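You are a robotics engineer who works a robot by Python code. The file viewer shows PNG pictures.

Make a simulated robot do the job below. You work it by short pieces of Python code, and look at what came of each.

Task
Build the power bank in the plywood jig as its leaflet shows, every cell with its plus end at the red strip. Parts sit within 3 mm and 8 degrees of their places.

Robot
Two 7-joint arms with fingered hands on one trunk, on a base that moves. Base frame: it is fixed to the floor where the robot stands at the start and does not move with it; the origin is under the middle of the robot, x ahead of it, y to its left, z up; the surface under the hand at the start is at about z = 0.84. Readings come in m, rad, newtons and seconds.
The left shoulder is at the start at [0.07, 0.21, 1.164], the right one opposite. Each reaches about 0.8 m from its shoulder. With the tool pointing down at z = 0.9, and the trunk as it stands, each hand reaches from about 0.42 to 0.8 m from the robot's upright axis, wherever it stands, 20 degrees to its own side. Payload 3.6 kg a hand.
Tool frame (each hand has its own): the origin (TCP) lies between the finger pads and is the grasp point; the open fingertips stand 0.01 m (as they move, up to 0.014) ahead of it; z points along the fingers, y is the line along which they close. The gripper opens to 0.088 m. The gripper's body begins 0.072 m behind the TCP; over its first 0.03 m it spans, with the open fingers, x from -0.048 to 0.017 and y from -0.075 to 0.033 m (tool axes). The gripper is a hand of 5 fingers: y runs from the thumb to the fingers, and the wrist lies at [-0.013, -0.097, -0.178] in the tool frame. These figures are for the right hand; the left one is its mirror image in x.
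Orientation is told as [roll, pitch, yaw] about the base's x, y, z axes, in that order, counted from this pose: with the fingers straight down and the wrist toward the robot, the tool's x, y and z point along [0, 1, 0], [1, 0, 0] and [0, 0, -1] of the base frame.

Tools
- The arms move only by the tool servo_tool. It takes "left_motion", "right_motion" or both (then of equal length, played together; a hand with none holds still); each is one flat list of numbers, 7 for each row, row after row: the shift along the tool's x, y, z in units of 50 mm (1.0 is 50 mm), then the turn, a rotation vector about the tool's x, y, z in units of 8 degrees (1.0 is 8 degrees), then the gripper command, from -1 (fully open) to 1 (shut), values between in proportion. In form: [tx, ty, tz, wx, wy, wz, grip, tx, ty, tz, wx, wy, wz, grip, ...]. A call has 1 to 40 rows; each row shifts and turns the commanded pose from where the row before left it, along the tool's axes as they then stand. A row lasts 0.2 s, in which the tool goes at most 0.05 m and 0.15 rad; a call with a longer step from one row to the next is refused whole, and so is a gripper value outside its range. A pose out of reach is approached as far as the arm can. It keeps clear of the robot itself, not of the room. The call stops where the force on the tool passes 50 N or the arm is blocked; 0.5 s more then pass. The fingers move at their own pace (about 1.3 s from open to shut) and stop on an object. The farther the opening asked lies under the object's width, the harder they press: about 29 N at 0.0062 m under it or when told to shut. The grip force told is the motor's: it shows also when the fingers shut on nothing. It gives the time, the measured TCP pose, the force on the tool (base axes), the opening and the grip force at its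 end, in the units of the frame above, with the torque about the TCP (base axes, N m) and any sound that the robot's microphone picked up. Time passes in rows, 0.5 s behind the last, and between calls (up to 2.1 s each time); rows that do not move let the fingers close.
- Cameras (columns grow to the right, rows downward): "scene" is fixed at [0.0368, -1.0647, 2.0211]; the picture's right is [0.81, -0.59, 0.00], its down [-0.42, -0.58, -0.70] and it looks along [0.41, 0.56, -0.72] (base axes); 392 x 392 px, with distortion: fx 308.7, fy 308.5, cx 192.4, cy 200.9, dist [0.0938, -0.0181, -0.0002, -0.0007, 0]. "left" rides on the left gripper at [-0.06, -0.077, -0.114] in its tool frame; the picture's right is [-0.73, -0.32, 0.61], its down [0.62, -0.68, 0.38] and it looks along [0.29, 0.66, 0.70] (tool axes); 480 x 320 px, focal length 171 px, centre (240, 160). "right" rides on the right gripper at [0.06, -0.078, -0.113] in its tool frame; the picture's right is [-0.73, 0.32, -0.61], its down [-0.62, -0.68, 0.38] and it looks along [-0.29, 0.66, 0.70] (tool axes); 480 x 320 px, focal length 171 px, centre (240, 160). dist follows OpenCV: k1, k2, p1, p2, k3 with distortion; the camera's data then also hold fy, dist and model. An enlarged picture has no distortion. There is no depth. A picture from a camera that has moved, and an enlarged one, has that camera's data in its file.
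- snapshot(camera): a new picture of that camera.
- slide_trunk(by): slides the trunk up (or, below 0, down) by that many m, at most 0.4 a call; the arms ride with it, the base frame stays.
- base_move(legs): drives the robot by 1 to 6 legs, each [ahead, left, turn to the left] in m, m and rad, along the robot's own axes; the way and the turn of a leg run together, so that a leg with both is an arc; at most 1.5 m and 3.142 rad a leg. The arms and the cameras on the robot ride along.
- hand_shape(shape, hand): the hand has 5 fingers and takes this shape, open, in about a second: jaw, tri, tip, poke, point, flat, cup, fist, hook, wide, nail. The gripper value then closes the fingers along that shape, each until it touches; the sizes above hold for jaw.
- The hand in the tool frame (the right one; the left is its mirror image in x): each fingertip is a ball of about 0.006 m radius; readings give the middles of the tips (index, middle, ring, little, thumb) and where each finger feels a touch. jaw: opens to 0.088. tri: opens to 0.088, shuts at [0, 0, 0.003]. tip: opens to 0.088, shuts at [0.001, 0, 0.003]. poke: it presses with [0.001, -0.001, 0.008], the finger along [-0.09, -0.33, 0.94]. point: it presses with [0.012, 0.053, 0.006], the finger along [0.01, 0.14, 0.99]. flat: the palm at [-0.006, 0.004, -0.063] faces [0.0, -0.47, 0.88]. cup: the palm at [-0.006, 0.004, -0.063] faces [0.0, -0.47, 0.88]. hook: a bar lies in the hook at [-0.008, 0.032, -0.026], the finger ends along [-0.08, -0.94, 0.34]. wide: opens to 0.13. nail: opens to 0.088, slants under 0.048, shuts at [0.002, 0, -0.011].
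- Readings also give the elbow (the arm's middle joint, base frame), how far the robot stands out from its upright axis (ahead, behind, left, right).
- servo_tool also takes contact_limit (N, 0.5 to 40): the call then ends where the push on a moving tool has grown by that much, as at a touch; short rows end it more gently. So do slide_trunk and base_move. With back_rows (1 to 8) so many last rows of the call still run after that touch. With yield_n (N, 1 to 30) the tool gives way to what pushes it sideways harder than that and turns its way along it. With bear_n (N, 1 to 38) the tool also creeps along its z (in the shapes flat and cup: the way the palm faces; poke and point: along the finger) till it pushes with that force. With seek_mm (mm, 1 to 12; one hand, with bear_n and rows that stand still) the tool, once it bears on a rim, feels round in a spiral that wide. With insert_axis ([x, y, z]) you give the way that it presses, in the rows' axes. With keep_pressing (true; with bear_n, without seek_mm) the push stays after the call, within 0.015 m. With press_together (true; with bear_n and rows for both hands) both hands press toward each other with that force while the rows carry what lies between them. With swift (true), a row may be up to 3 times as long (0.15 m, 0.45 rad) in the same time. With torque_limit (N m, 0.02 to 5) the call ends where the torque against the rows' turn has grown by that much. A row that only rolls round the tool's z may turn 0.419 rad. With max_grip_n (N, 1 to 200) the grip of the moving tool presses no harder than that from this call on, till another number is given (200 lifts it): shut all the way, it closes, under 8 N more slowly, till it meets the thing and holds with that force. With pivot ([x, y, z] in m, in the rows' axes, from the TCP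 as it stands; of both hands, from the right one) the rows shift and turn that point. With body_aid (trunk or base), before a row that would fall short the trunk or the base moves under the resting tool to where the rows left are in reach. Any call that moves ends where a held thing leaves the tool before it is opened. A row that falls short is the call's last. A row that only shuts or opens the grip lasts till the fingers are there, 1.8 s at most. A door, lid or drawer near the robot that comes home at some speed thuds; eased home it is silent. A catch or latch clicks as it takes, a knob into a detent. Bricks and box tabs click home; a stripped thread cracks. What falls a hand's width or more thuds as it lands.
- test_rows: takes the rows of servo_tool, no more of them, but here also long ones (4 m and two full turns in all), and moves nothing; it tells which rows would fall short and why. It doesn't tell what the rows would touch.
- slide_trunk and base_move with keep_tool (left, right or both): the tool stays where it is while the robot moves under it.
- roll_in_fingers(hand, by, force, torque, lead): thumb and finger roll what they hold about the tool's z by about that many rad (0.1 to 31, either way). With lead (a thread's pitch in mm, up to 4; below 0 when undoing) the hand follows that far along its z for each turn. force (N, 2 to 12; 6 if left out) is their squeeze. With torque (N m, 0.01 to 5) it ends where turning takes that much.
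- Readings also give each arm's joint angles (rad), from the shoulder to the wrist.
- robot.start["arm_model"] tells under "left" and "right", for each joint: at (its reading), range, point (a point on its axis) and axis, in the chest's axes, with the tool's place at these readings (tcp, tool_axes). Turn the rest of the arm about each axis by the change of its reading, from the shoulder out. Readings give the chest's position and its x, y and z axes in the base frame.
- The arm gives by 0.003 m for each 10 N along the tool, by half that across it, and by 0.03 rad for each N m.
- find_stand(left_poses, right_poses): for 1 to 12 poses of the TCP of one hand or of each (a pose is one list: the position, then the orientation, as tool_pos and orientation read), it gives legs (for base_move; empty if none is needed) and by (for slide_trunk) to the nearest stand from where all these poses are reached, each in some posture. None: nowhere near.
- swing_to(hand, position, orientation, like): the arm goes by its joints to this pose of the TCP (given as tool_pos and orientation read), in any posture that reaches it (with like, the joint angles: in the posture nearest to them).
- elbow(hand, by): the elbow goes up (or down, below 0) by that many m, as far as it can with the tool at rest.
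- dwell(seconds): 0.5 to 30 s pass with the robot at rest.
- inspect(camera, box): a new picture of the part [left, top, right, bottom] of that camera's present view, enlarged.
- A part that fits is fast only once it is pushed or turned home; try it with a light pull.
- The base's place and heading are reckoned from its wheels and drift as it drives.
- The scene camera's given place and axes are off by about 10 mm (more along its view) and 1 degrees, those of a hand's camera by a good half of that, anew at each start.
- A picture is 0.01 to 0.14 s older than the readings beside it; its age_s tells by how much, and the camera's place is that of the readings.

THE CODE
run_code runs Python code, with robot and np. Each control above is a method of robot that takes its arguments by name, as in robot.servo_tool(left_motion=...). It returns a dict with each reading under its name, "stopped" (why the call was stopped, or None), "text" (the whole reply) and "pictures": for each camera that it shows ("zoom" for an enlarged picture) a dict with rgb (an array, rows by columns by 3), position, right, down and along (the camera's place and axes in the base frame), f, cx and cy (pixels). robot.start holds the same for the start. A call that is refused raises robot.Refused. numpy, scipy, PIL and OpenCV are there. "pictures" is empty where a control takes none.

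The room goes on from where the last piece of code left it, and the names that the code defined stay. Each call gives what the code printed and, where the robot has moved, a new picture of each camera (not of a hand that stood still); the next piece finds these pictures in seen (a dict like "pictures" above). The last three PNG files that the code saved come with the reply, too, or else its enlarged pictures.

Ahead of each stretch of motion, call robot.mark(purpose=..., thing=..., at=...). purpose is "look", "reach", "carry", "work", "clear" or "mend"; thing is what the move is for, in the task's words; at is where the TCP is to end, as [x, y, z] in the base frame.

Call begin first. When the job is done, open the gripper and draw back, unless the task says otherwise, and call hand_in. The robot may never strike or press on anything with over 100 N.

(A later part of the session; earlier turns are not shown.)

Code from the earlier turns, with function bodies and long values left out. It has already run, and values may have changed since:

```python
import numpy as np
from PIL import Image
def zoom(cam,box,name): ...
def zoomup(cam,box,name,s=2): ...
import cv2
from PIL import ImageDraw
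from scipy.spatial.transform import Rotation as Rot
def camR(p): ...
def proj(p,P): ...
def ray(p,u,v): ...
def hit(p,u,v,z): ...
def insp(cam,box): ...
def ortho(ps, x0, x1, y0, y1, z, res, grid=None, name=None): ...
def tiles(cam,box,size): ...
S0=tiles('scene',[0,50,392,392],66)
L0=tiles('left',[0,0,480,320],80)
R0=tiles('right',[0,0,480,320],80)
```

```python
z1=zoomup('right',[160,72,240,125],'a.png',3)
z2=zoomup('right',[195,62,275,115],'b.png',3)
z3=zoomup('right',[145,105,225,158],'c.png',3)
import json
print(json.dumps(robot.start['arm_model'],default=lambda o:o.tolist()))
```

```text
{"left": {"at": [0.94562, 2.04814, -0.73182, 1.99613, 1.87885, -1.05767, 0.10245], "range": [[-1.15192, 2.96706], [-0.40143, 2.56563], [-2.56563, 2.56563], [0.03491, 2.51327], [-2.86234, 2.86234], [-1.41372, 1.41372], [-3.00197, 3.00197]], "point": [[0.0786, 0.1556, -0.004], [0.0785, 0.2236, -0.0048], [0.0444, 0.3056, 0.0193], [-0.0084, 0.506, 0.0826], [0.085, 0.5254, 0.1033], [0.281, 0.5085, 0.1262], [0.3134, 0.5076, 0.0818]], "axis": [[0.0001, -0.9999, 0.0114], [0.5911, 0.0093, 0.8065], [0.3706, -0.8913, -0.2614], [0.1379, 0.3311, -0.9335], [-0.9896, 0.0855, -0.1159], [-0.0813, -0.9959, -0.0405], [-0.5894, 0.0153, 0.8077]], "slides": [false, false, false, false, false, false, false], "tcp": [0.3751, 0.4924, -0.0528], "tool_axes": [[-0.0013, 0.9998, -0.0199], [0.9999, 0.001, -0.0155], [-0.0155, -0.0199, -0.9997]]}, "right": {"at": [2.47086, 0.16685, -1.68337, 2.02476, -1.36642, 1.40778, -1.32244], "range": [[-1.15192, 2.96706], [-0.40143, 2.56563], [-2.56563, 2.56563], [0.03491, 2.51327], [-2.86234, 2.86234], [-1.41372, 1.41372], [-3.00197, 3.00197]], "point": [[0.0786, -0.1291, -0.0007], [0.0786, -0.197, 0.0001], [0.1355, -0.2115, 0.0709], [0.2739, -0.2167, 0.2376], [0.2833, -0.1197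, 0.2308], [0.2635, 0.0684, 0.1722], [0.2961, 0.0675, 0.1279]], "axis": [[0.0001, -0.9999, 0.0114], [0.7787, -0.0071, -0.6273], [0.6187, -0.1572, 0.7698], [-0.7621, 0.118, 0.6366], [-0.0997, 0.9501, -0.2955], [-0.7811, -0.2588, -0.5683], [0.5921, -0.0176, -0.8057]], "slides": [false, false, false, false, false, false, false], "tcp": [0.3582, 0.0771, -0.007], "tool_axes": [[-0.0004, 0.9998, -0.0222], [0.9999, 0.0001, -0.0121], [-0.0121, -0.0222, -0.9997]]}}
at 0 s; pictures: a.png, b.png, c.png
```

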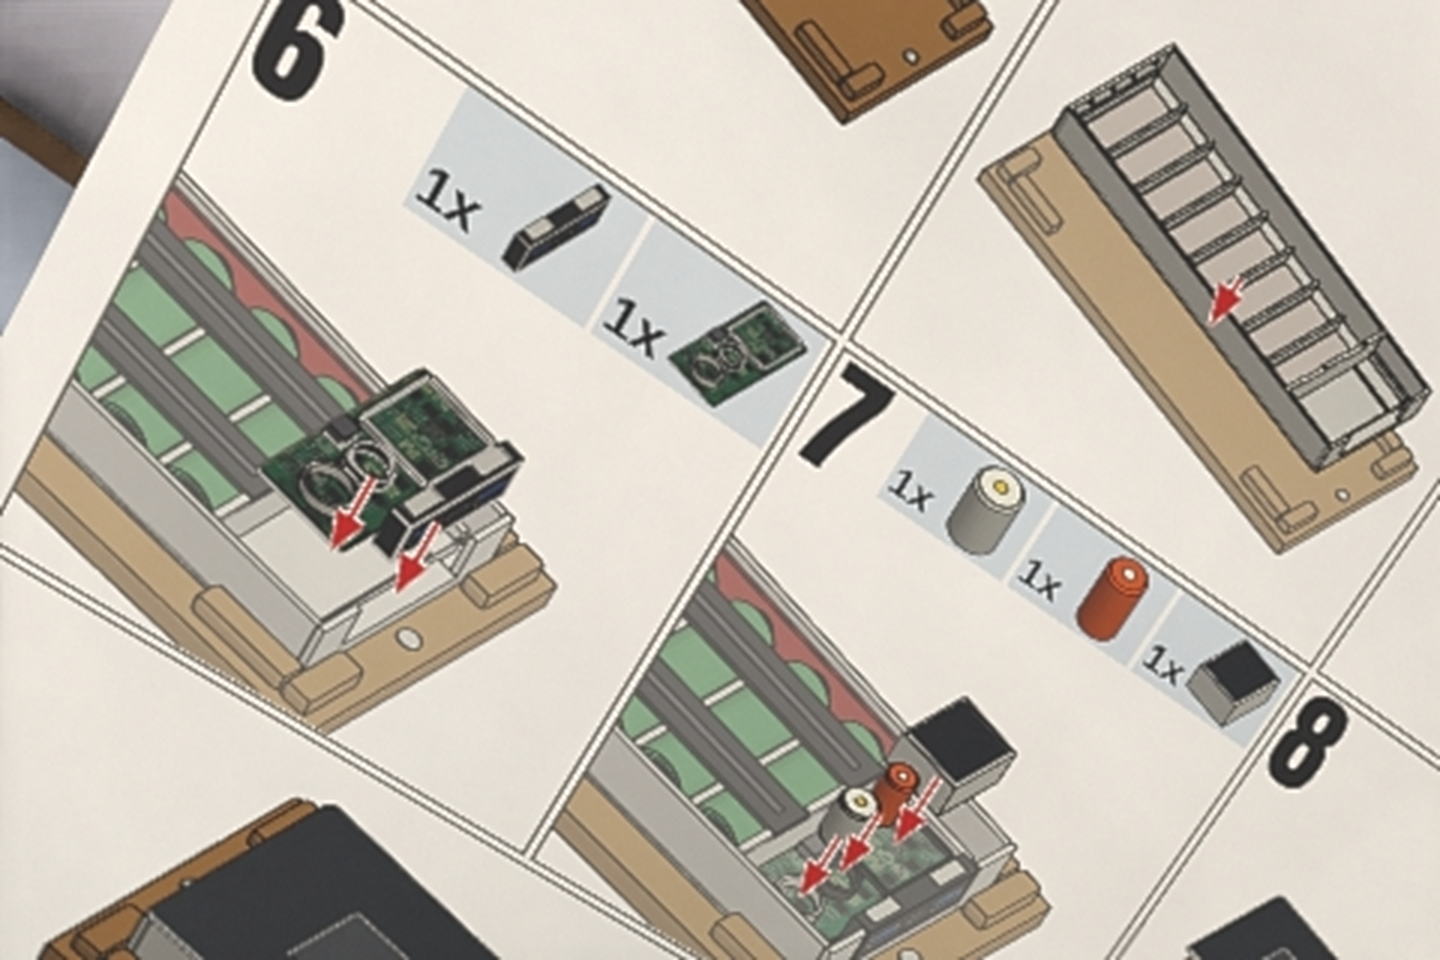

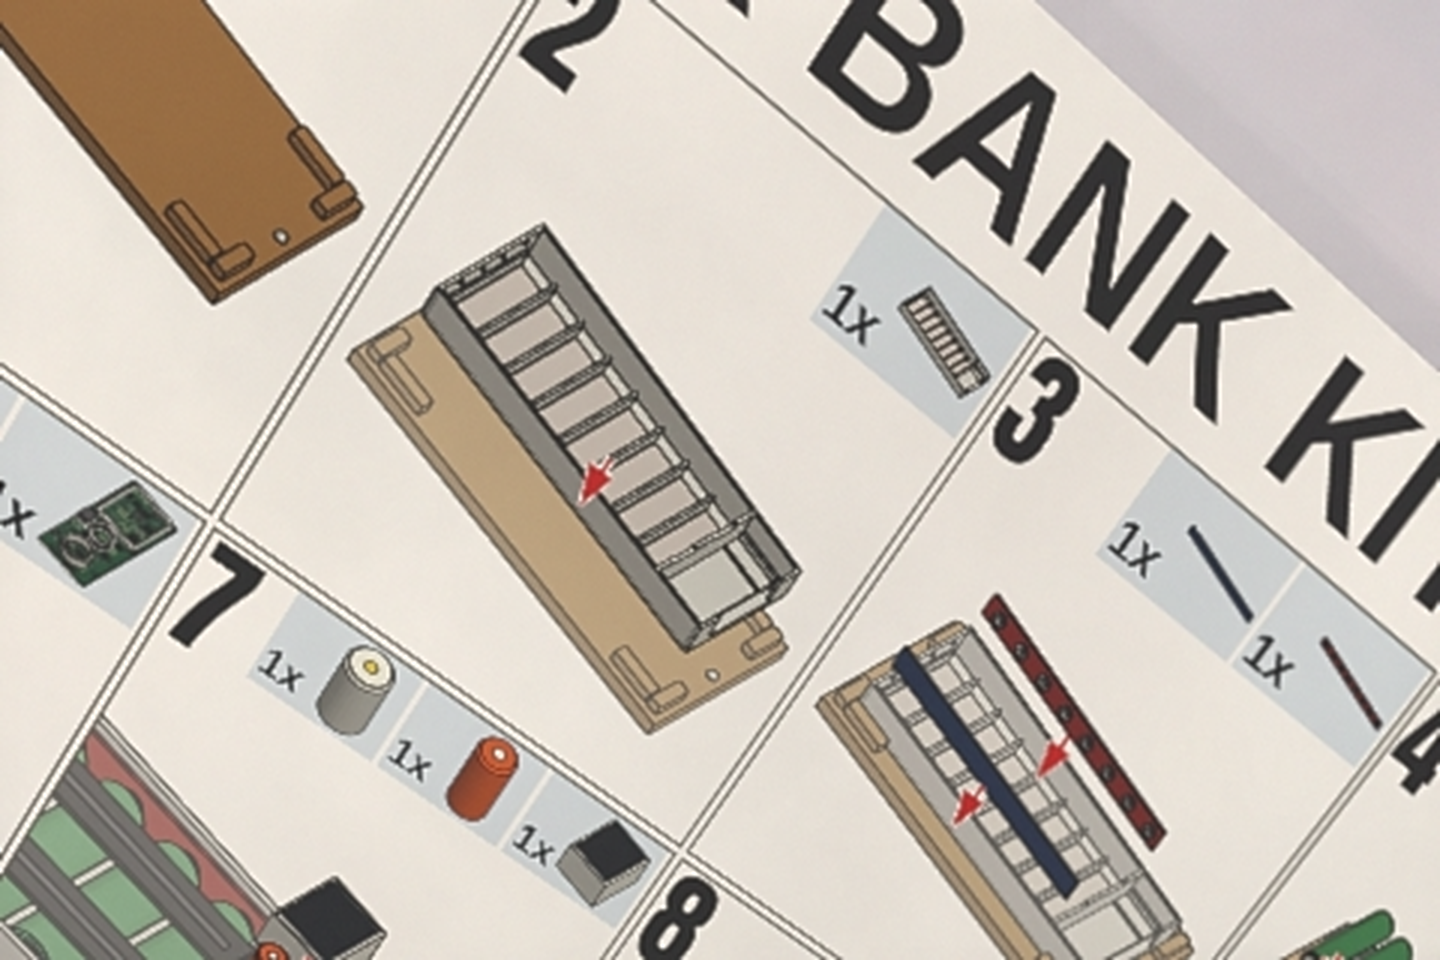

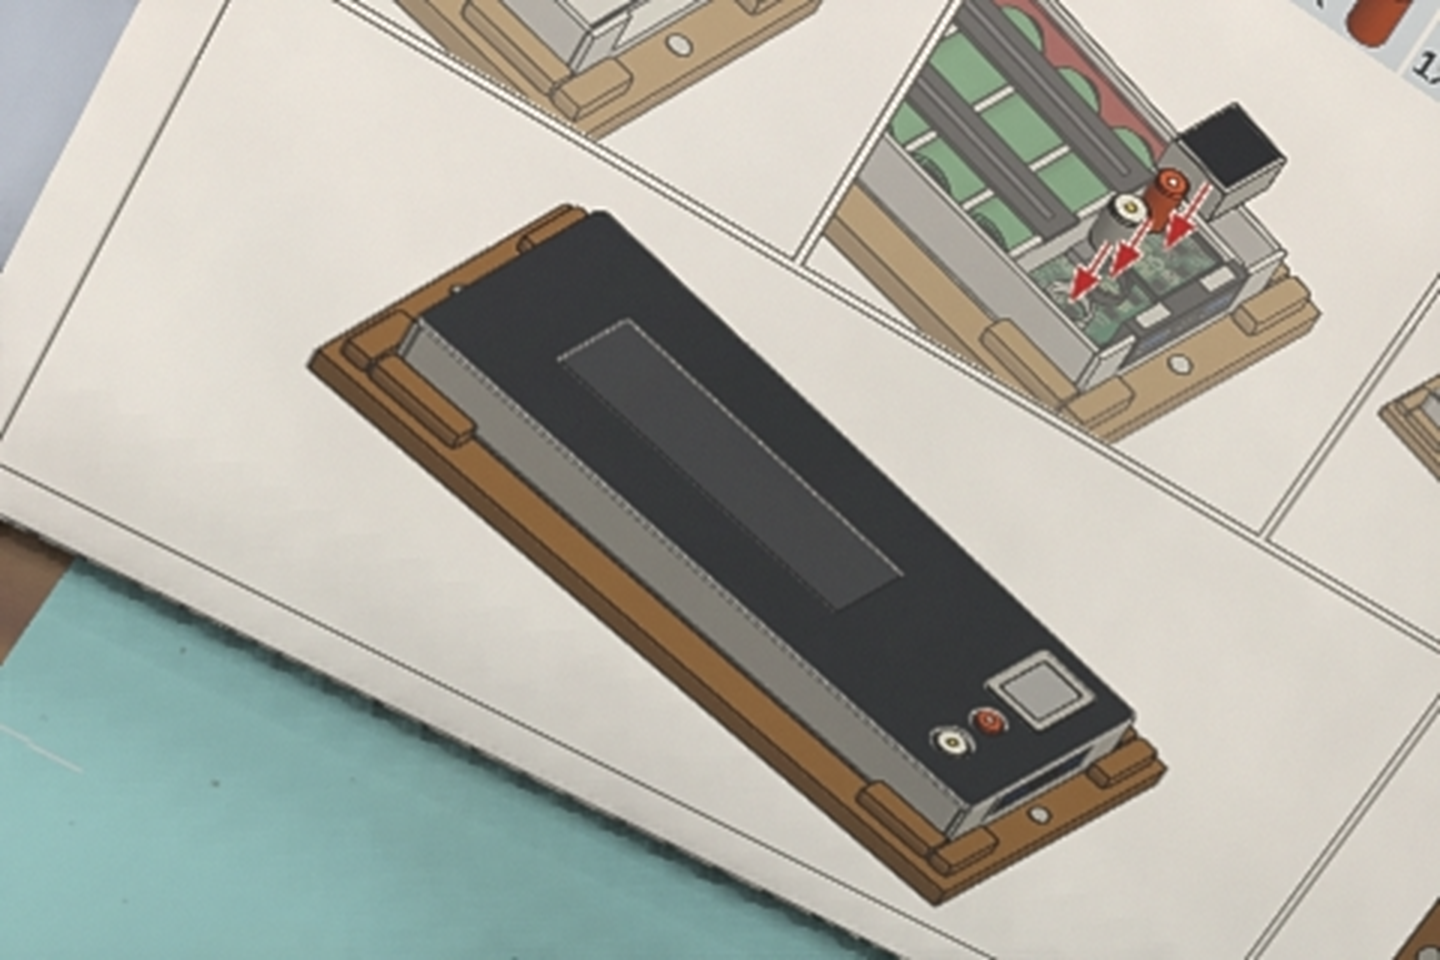

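```python
import time
AM=robot.start['arm_model']
R0T=np.array([[0,1,0],[1,0,0],[0,0,-1.]]).T
def o2R(o): return Rot.from_euler('xyz',o).as_matrix()@R0T
def R2o(R): return Rot.from_matrix(R@R0T.T).as_euler('xyz')
def Rz(a): return Rot.from_euler('z',a).as_matrix()
def Ryaw(deg): return Rz(np.radians(deg))@R0T
def rod(a,t):
    K=np.array([[0,-a[2],a[1]],[a[2],0,-a[0]],[-a[1],a[0],0]]); return np.eye(3)+np.sin(t)*K+(1-np.cos(t))*K@K
for h in AM:
    for k in ['at','range','point','axis','tcp','tool_axes']: AM[h][k]=np.array(AM[h][k],float)
    AM[h]['axis']/=np.linalg.norm(AM[h]['axis'],axis=1)[:,None]
    U,_,Vt=np.linalg.svd(AM[h]['tool_axes'].T); AM[h]['R']=U@Vt
def fk(h,q):
    m=AM[h]; R=np.eye(3); t=np.zeros(3); pts=[]; axs=[]
    for i in range(7):
        pts.append(R@m['point'][i]+t); axs.append(R@m['axis'][i])
        Ri=rod(m['axis'][i],q[i]-m['at'][i]); ti=m['point'][i]-Ri@m['point'][i]
        t=R@ti+t; R=R@Ri
    return R@m['tcp']+t, R@m['R'], np.array(pts), np.array(axs)
def ik(h,p,R,q0,it=60,mar=0.03):
    q=np.array(q0,float); lo,hi=AM[h]['range'][:,0]+mar,AM[h]['range'][:,1]-mar
    for k in range(it):
        pp,RR,pts,axs=fk(h,q)
        e=np.r_[p-pp,0.3*Rot.from_matrix(R@RR.T).as_rotvec()]
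        if np.linalg.norm(e)<2e-4: return q,True
        J=np.r_[np.cross(axs,pp-pts).T,0.3*axs.T]
        w=np.ones(7)
        for _ in range(2):
            dq=(J*w).T@np.linalg.solve((J*w)@(J*w).T+1e-4*np.eye(6),e)
            blk=((q<=lo+1e-6)&(dq<0))|((q>=hi-1e-6)&(dq>0))
            if not blk.any(): break
            w[blk]=0
        n=np.abs(dq).max()
        if n>0.4: dq*=0.4/n
        q=np.clip(q+dq,lo,hi)
    return q,False
rng=np.random.default_rng(0)
def iks(h,p,R,n=8):
    out=[]
    lo,hi=AM[h]['range'].T
    for k in range(n):
        q,ok=ik(h,np.array(p),R,lo+(hi-lo)*(0.15+0.7*rng.random(7)),40)
        if ok: out.append(q)
    return out
t=time.time()
for dz in [-0.31,-0.42]:
  for p in [(0.42,0.0),(0.42,-0.2),(0.42,-0.4),(0.55,-0.1),(0.55,-0.3),(0.68,-0.25)]:
    s=''
    for yaw in range(-180,180,15):
        s+='#' if iks('right',[p[0],p[1],dz],Ryaw(yaw),5) else '.'
        if yaw%90==75: s+=' '
    print(dz,p,s)
print(time.time()-t)
```

```text
-0.31 (0.42, 0.0) #..#.# .##### .##### ##.### 
-0.31 (0.42, -0.2) ###..# ###### ###### ###### 
-0.31 (0.42, -0.4) ###### .##### ###### ###.## 
-0.31 (0.55, -0.1) ...... ###.## ###### .###.. 
-0.31 (0.55, -0.3) ...### ###.## ###### ##.... 
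-0.31 (0.68, -0.25) ...... .##### #####. ...... 
-0.42 (0.42, 0.0) ###... ..#### ###### ###### 
-0.42 (0.42, -0.2) #####. .#.### ###### ###### 
-0.42 (0.42, -0.4) ###### ###### ###### ###### 
-0.42 (0.55, -0.1) ...... ##.### ###### ###... 
-0.42 (0.55, -0.3) ...#.. ###### ###### ##.... 
-0.42 (0.68, -0.25) ...... ..#### ###... ...... 
40.11251878738403
at 0 s; pictures: none, as the robot has not moved
```

```python
ortho(S0,-0.5,0.8,-1.2,0.8,0.0,0.0016,0.1,'a.png')
z1=zoomup('scene',[0,220,172,392],'b.png',3)
sc=robot.start['pictures']['scene']
for z in [0.1,0.2,0.3]:
    print(z,[hit(sc,u,v,z) for u,v in [(125,312),(95,268),(50,355)]])
```

```text
0.1 [array([ 0.2106, -0.097 ,  0.1   ]), array([0.1878, 0.3177, 0.1   ]), array([-0.2407, -0.0665,  0.1   ])]
0.2 [array([ 0.2015, -0.1473,  0.2   ]), array([0.1799, 0.2458, 0.2   ]), array([-0.2263, -0.1185,  0.2   ])]
0.3 [array([ 0.1925, -0.1977,  0.3   ]), array([0.1721, 0.1738, 0.3   ]), array([-0.2118, -0.1704,  0.3   ])]
at 0 s; pictures: a.png, b.png
```

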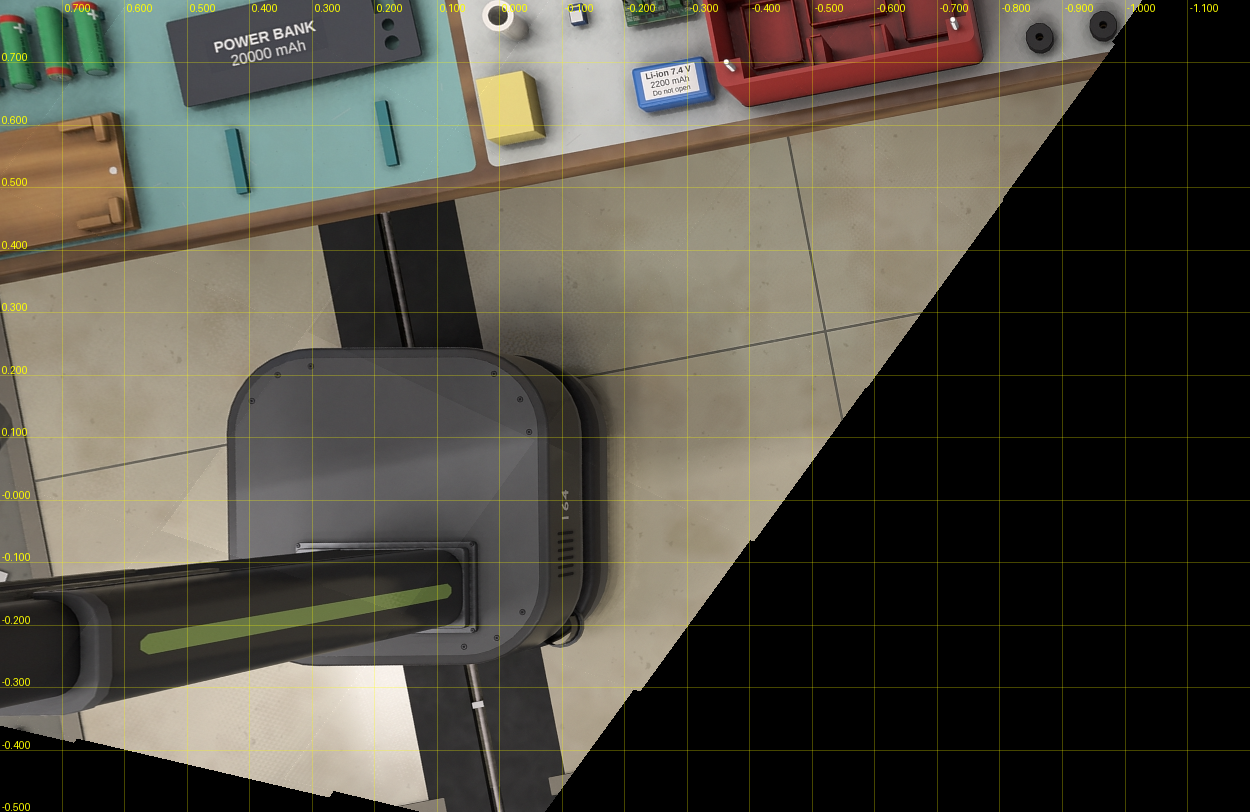

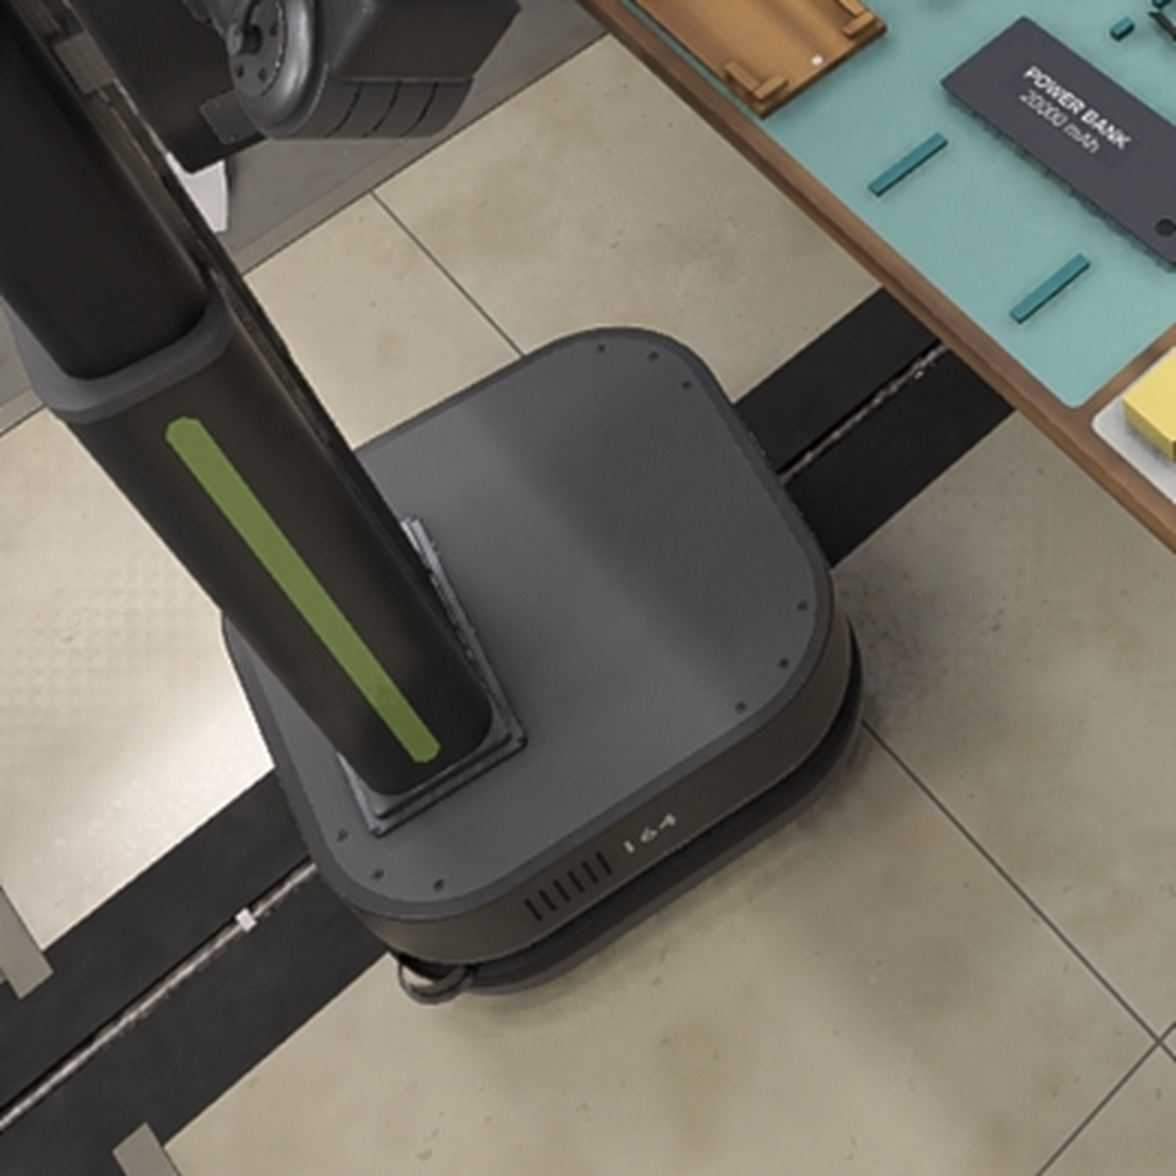

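```python
z1=zoomup('scene',[0,200,100,300],'a.png',3)
```

```text
at 0 s; pictures: a.png
```

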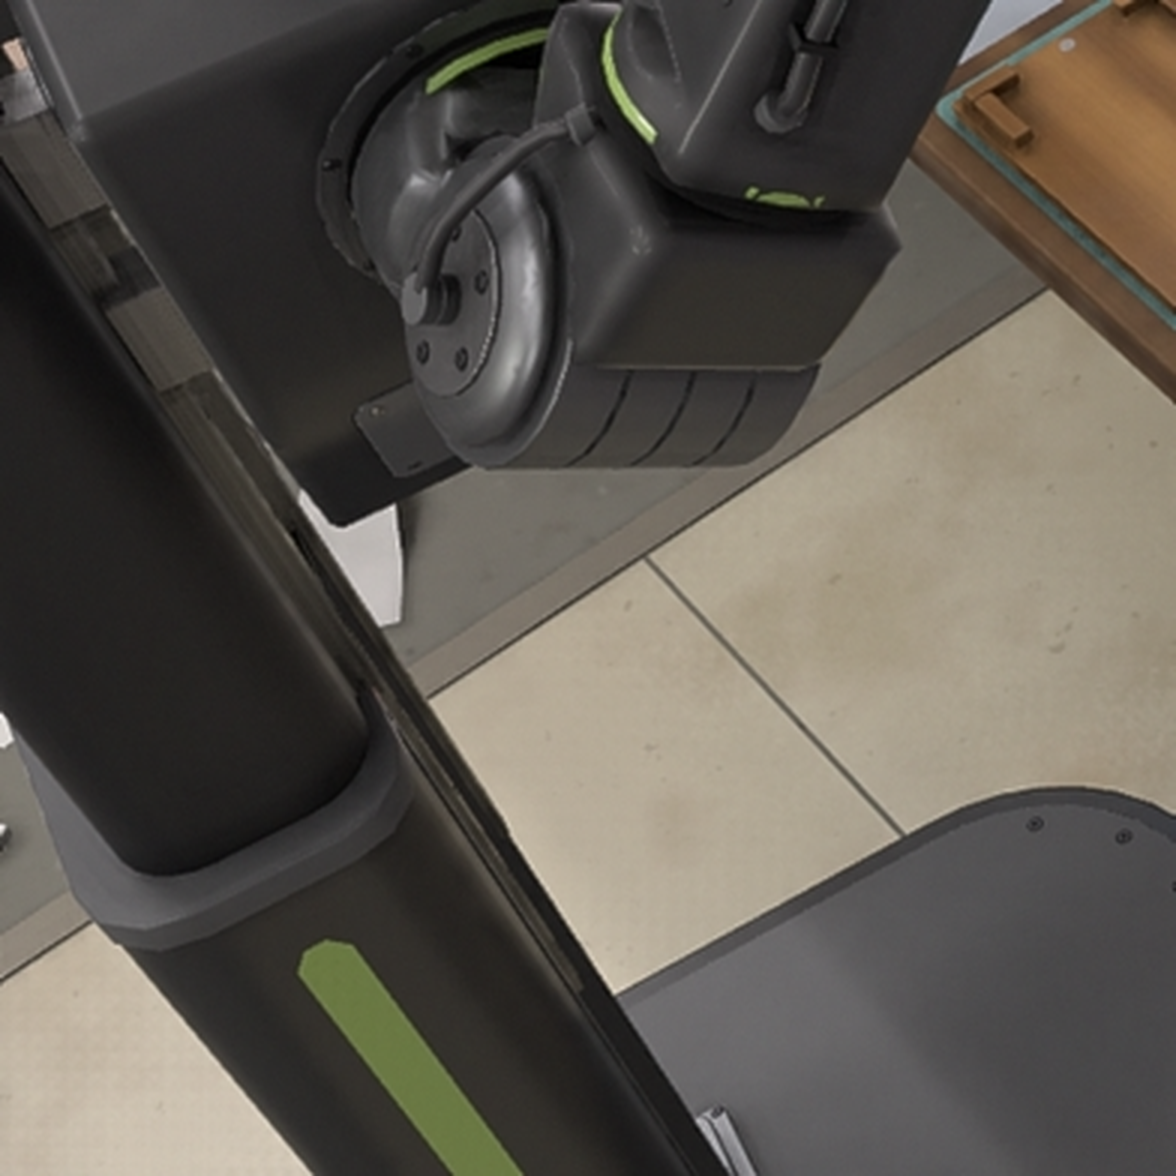

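```python
TH=np.radians(10.8); O=np.array([0.29,0.04])
def b2w(u,v): return O+np.array([np.cos(TH)*u-np.sin(TH)*v,np.sin(TH)*u+np.cos(TH)*v])
last=robot.start
def base_pose(): return np.array(last['robot x, y, heading'],float)
def leg_to(x,y,h,frm=None):
    # arc leg that ends at x,y,h
    x0,y0,h0=base_pose() if frm is None else frm
    d=np.array([x-x0,y-y0]); c,s=np.cos(h0),np.sin(h0); d=np.array([c*d[0]+s*d[1],-s*d[0]+c*d[1]]); t=h-h0
    if abs(t)>1e-4:
        V=np.array([[np.sin(t),-(1-np.cos(t))],[1-np.cos(t),np.sin(t)]])/t; d=np.linalg.solve(V,d)
    return [float(d[0]),float(d[1]),float(t)]
def show(r,keys=None):
    global last
    last={**last,**r}
    print('stopped:',r.get('stopped'),'t',r.get('time_s'))
    for k in (keys or ['right_tool_pos','right_orientation','right_ft_force','right_width','left_tool_pos','left_orientation','robot x, y, heading']): print(' ',k,r.get(k))
VIEWS=[('L0',L0,robot.start),('R0',R0,robot.start)]
robot.mark(purpose='reach',thing='shell',at=[0.35,0.92,0.86])
p=b2w(-0.40,0.30)
r=robot.base_move(legs=[leg_to(p[0],p[1],TH)])
show(r); print(r['text'])
```

```text
stopped: None t 2.9
  right_tool_pos [0.1725, 0.3852, 1.1665]
  right_orientation [-0.001, -0.002, 0.205]
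  right_ft_force [-0.6, 0.1, 0.5]
  right_width 0.0877
  left_tool_pos [0.1055, 0.7966, 1.1291]
  left_orientation [0.003, 0.002, 0.204]
  robot x, y, heading [-0.1515, 0.262, 0.205]
time_s: 2.9
left_tool_pos: [0.1055, 0.7966, 1.1291]
left_orientation: [0.003, 0.002, 0.204]
left_ft_force: [0.3, 0.2, -0.6]
left_wrist_torque: [0.01, 0.01, 0.01]
left_width: 0.0878
left_finger_force: 0.2
left_shape: jaw
left_fingertips: [[-0.0058, 0.0493, 0.0018], [0.0091, 0.0499, 0.0034], [0.0228, 0.0504, 0.0003], [0.0365, 0.0481, -0.0163], [-0.0001, -0.0498, 0.0011]]
left_joint angles: [0.946, 2.082, -0.672, 2.086, 1.864, -1.073, 0.185]
left_elbow: [-0.2753, 0.7354, 1.2596]
right_tool_pos: [0.1725, 0.3852, 1.1665]
right_orientation: [-0.001, -0.002, 0.205]
right_ft_force: [-0.6, 0.1, 0.5]
right_wrist_torque: [-0.02, 0.02, 0.07]
right_width: 0.0877
right_finger_force: 0.1
right_shape: jaw
right_fingertips: [[0.0046, 0.0491, 0.0021], [-0.0083, 0.0503, 0.0033], [-0.0223, 0.0506, 0.0004], [-0.0361, 0.0474, -0.016], [-0.0004, -0.0501, 0.0013]]
right_joint angles: [2.489, 0.265, -1.67, 2.126, -1.367, 1.401, -1.302]
right_elbow: [0.1536, 0.0587, 1.4038]
trunk travel left (down, up): [-0.7, 0.24]
robot x, y, heading: [-0.1515, 0.262, 0.205]
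stands out: [0.425, 0.267, 0.569, 0.308]
chest position: [-0.1526, 0.279, 1.1653]
chest axes: [[0.9793, 0.2023, -0.0021], [-0.2024, 0.9792, -0.0124], [-0.0004, 0.0126, 0.9999]]
at 3 s; pictures: scene, right, left
```

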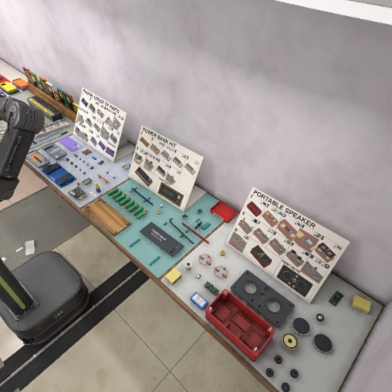

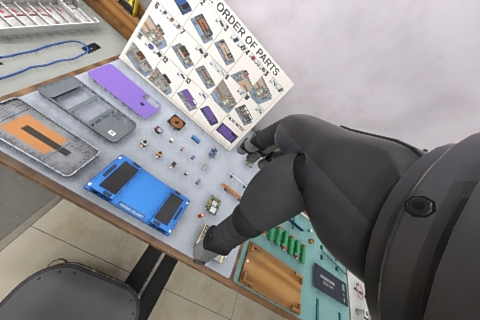

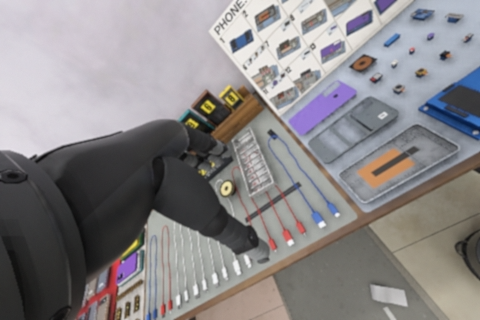

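```python
L1=tiles('left',[0,0,480,320],80); R1=tiles('right',[0,0,480,320],80)
VIEWS+= [('L1',L1,r),('R1',R1,r)]
S1=tiles('scene',[0,100,130,230],66)
z1=zoomup('left',[220,115,340,235],'a.png',3)
z2=zoomup('left',[235,175,315,228],'b.png',3)
z3=zoomup('scene',[0,200,90,290],'c.png',2)
```

```text
at 3 s; pictures: a.png, b.png, c.png
```

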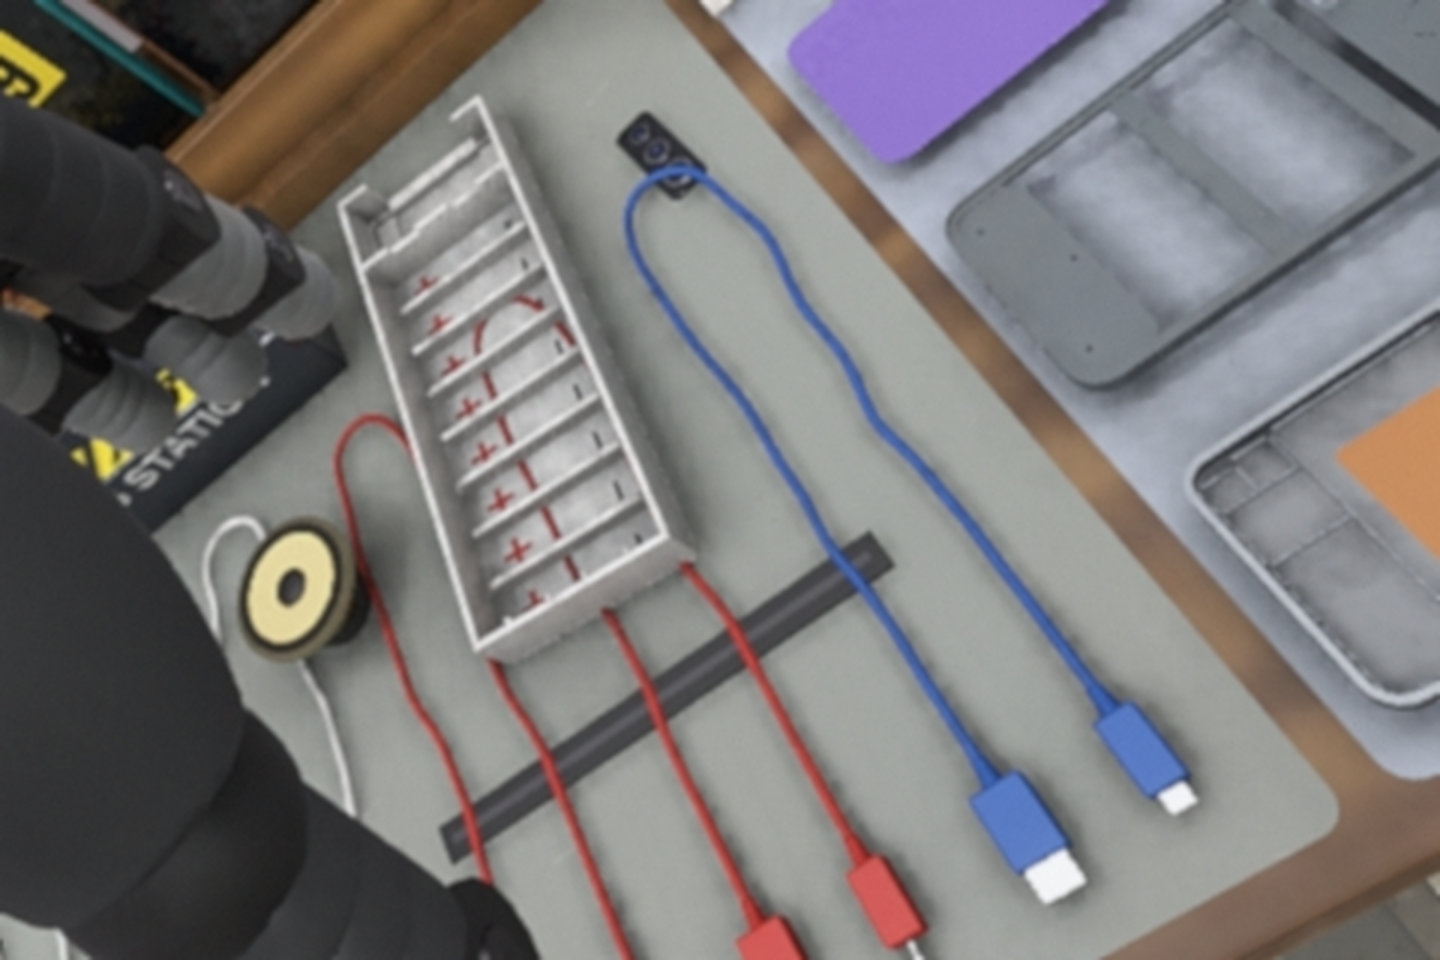

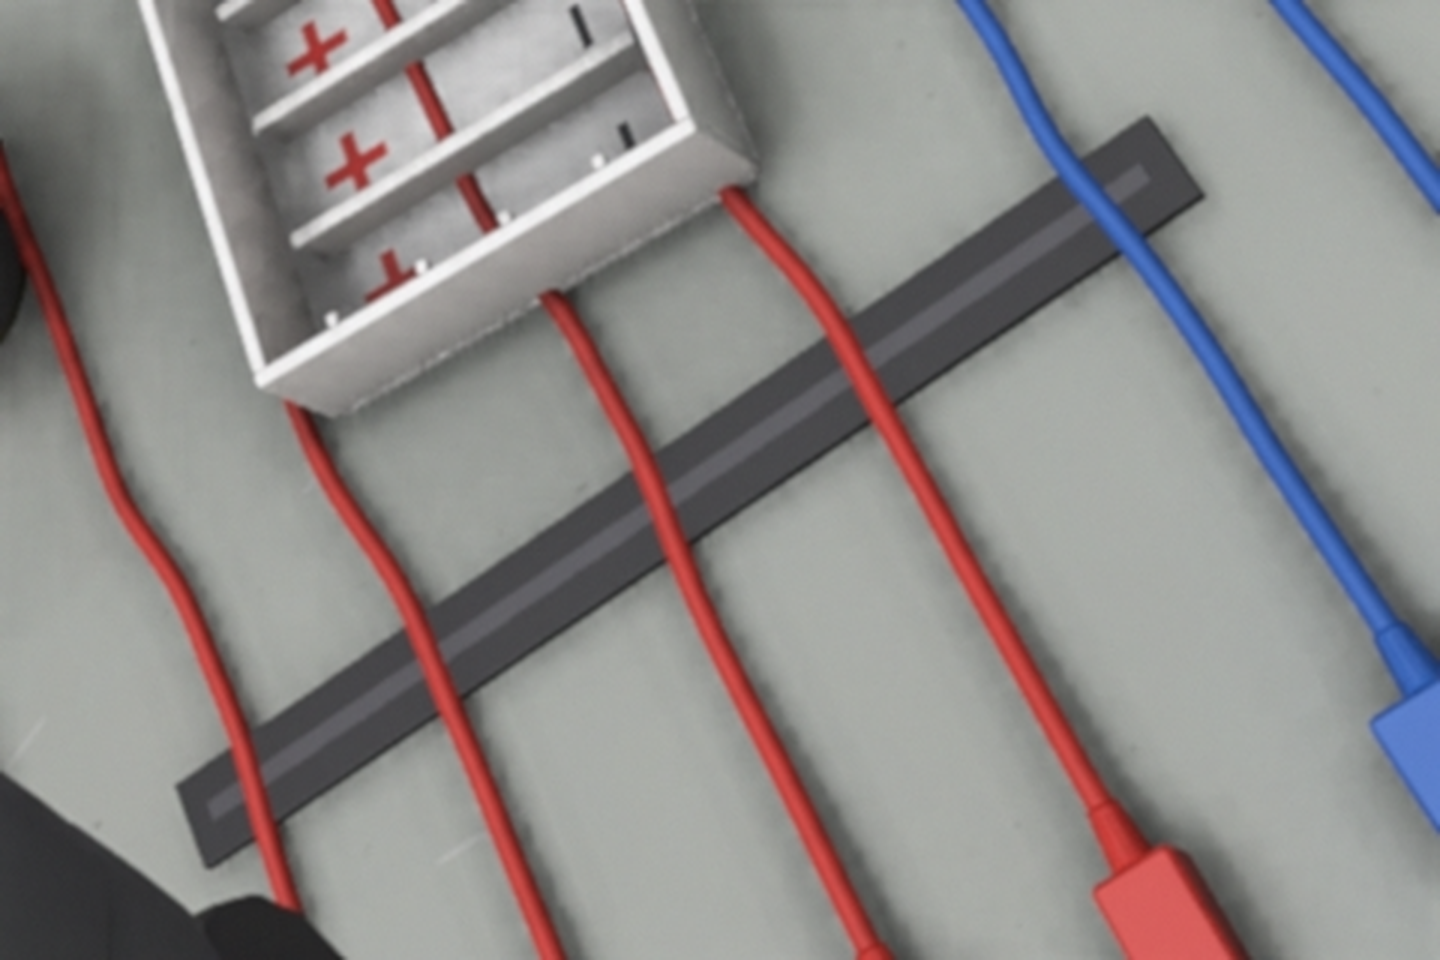

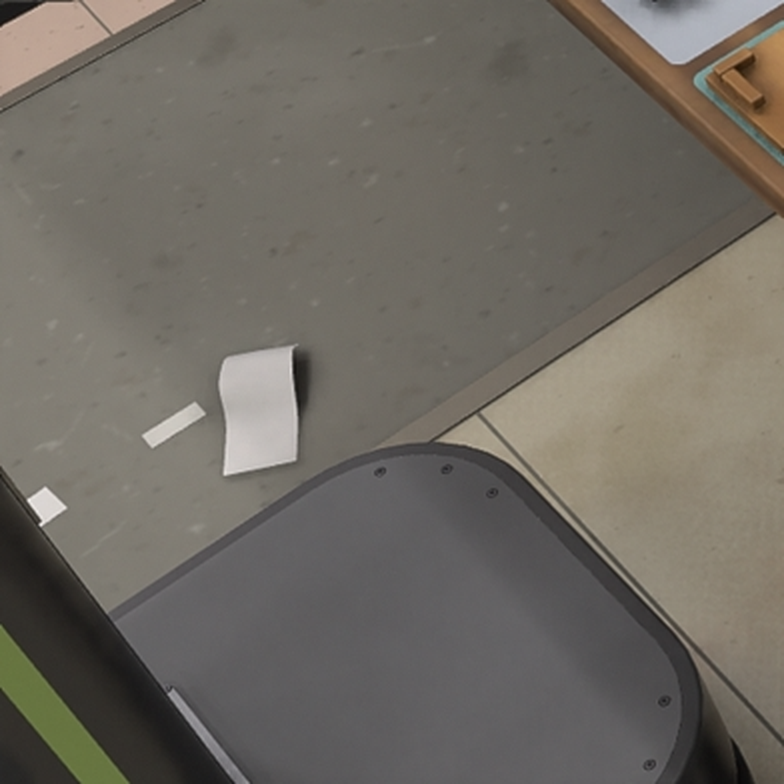

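```python
ortho(L1,0.0,0.55,0.6,1.3,0.84,0.0005,0.05,'a.png')
ortho(R1,0.0,0.55,0.3,1.1,0.84,0.0006,0.05,'b.png')
ortho(S1,0.0,0.55,0.5,1.3,0.84,0.0006,0.05,'c.png');
```

```text
at 3 s; pictures: a.png, b.png, c.png
```

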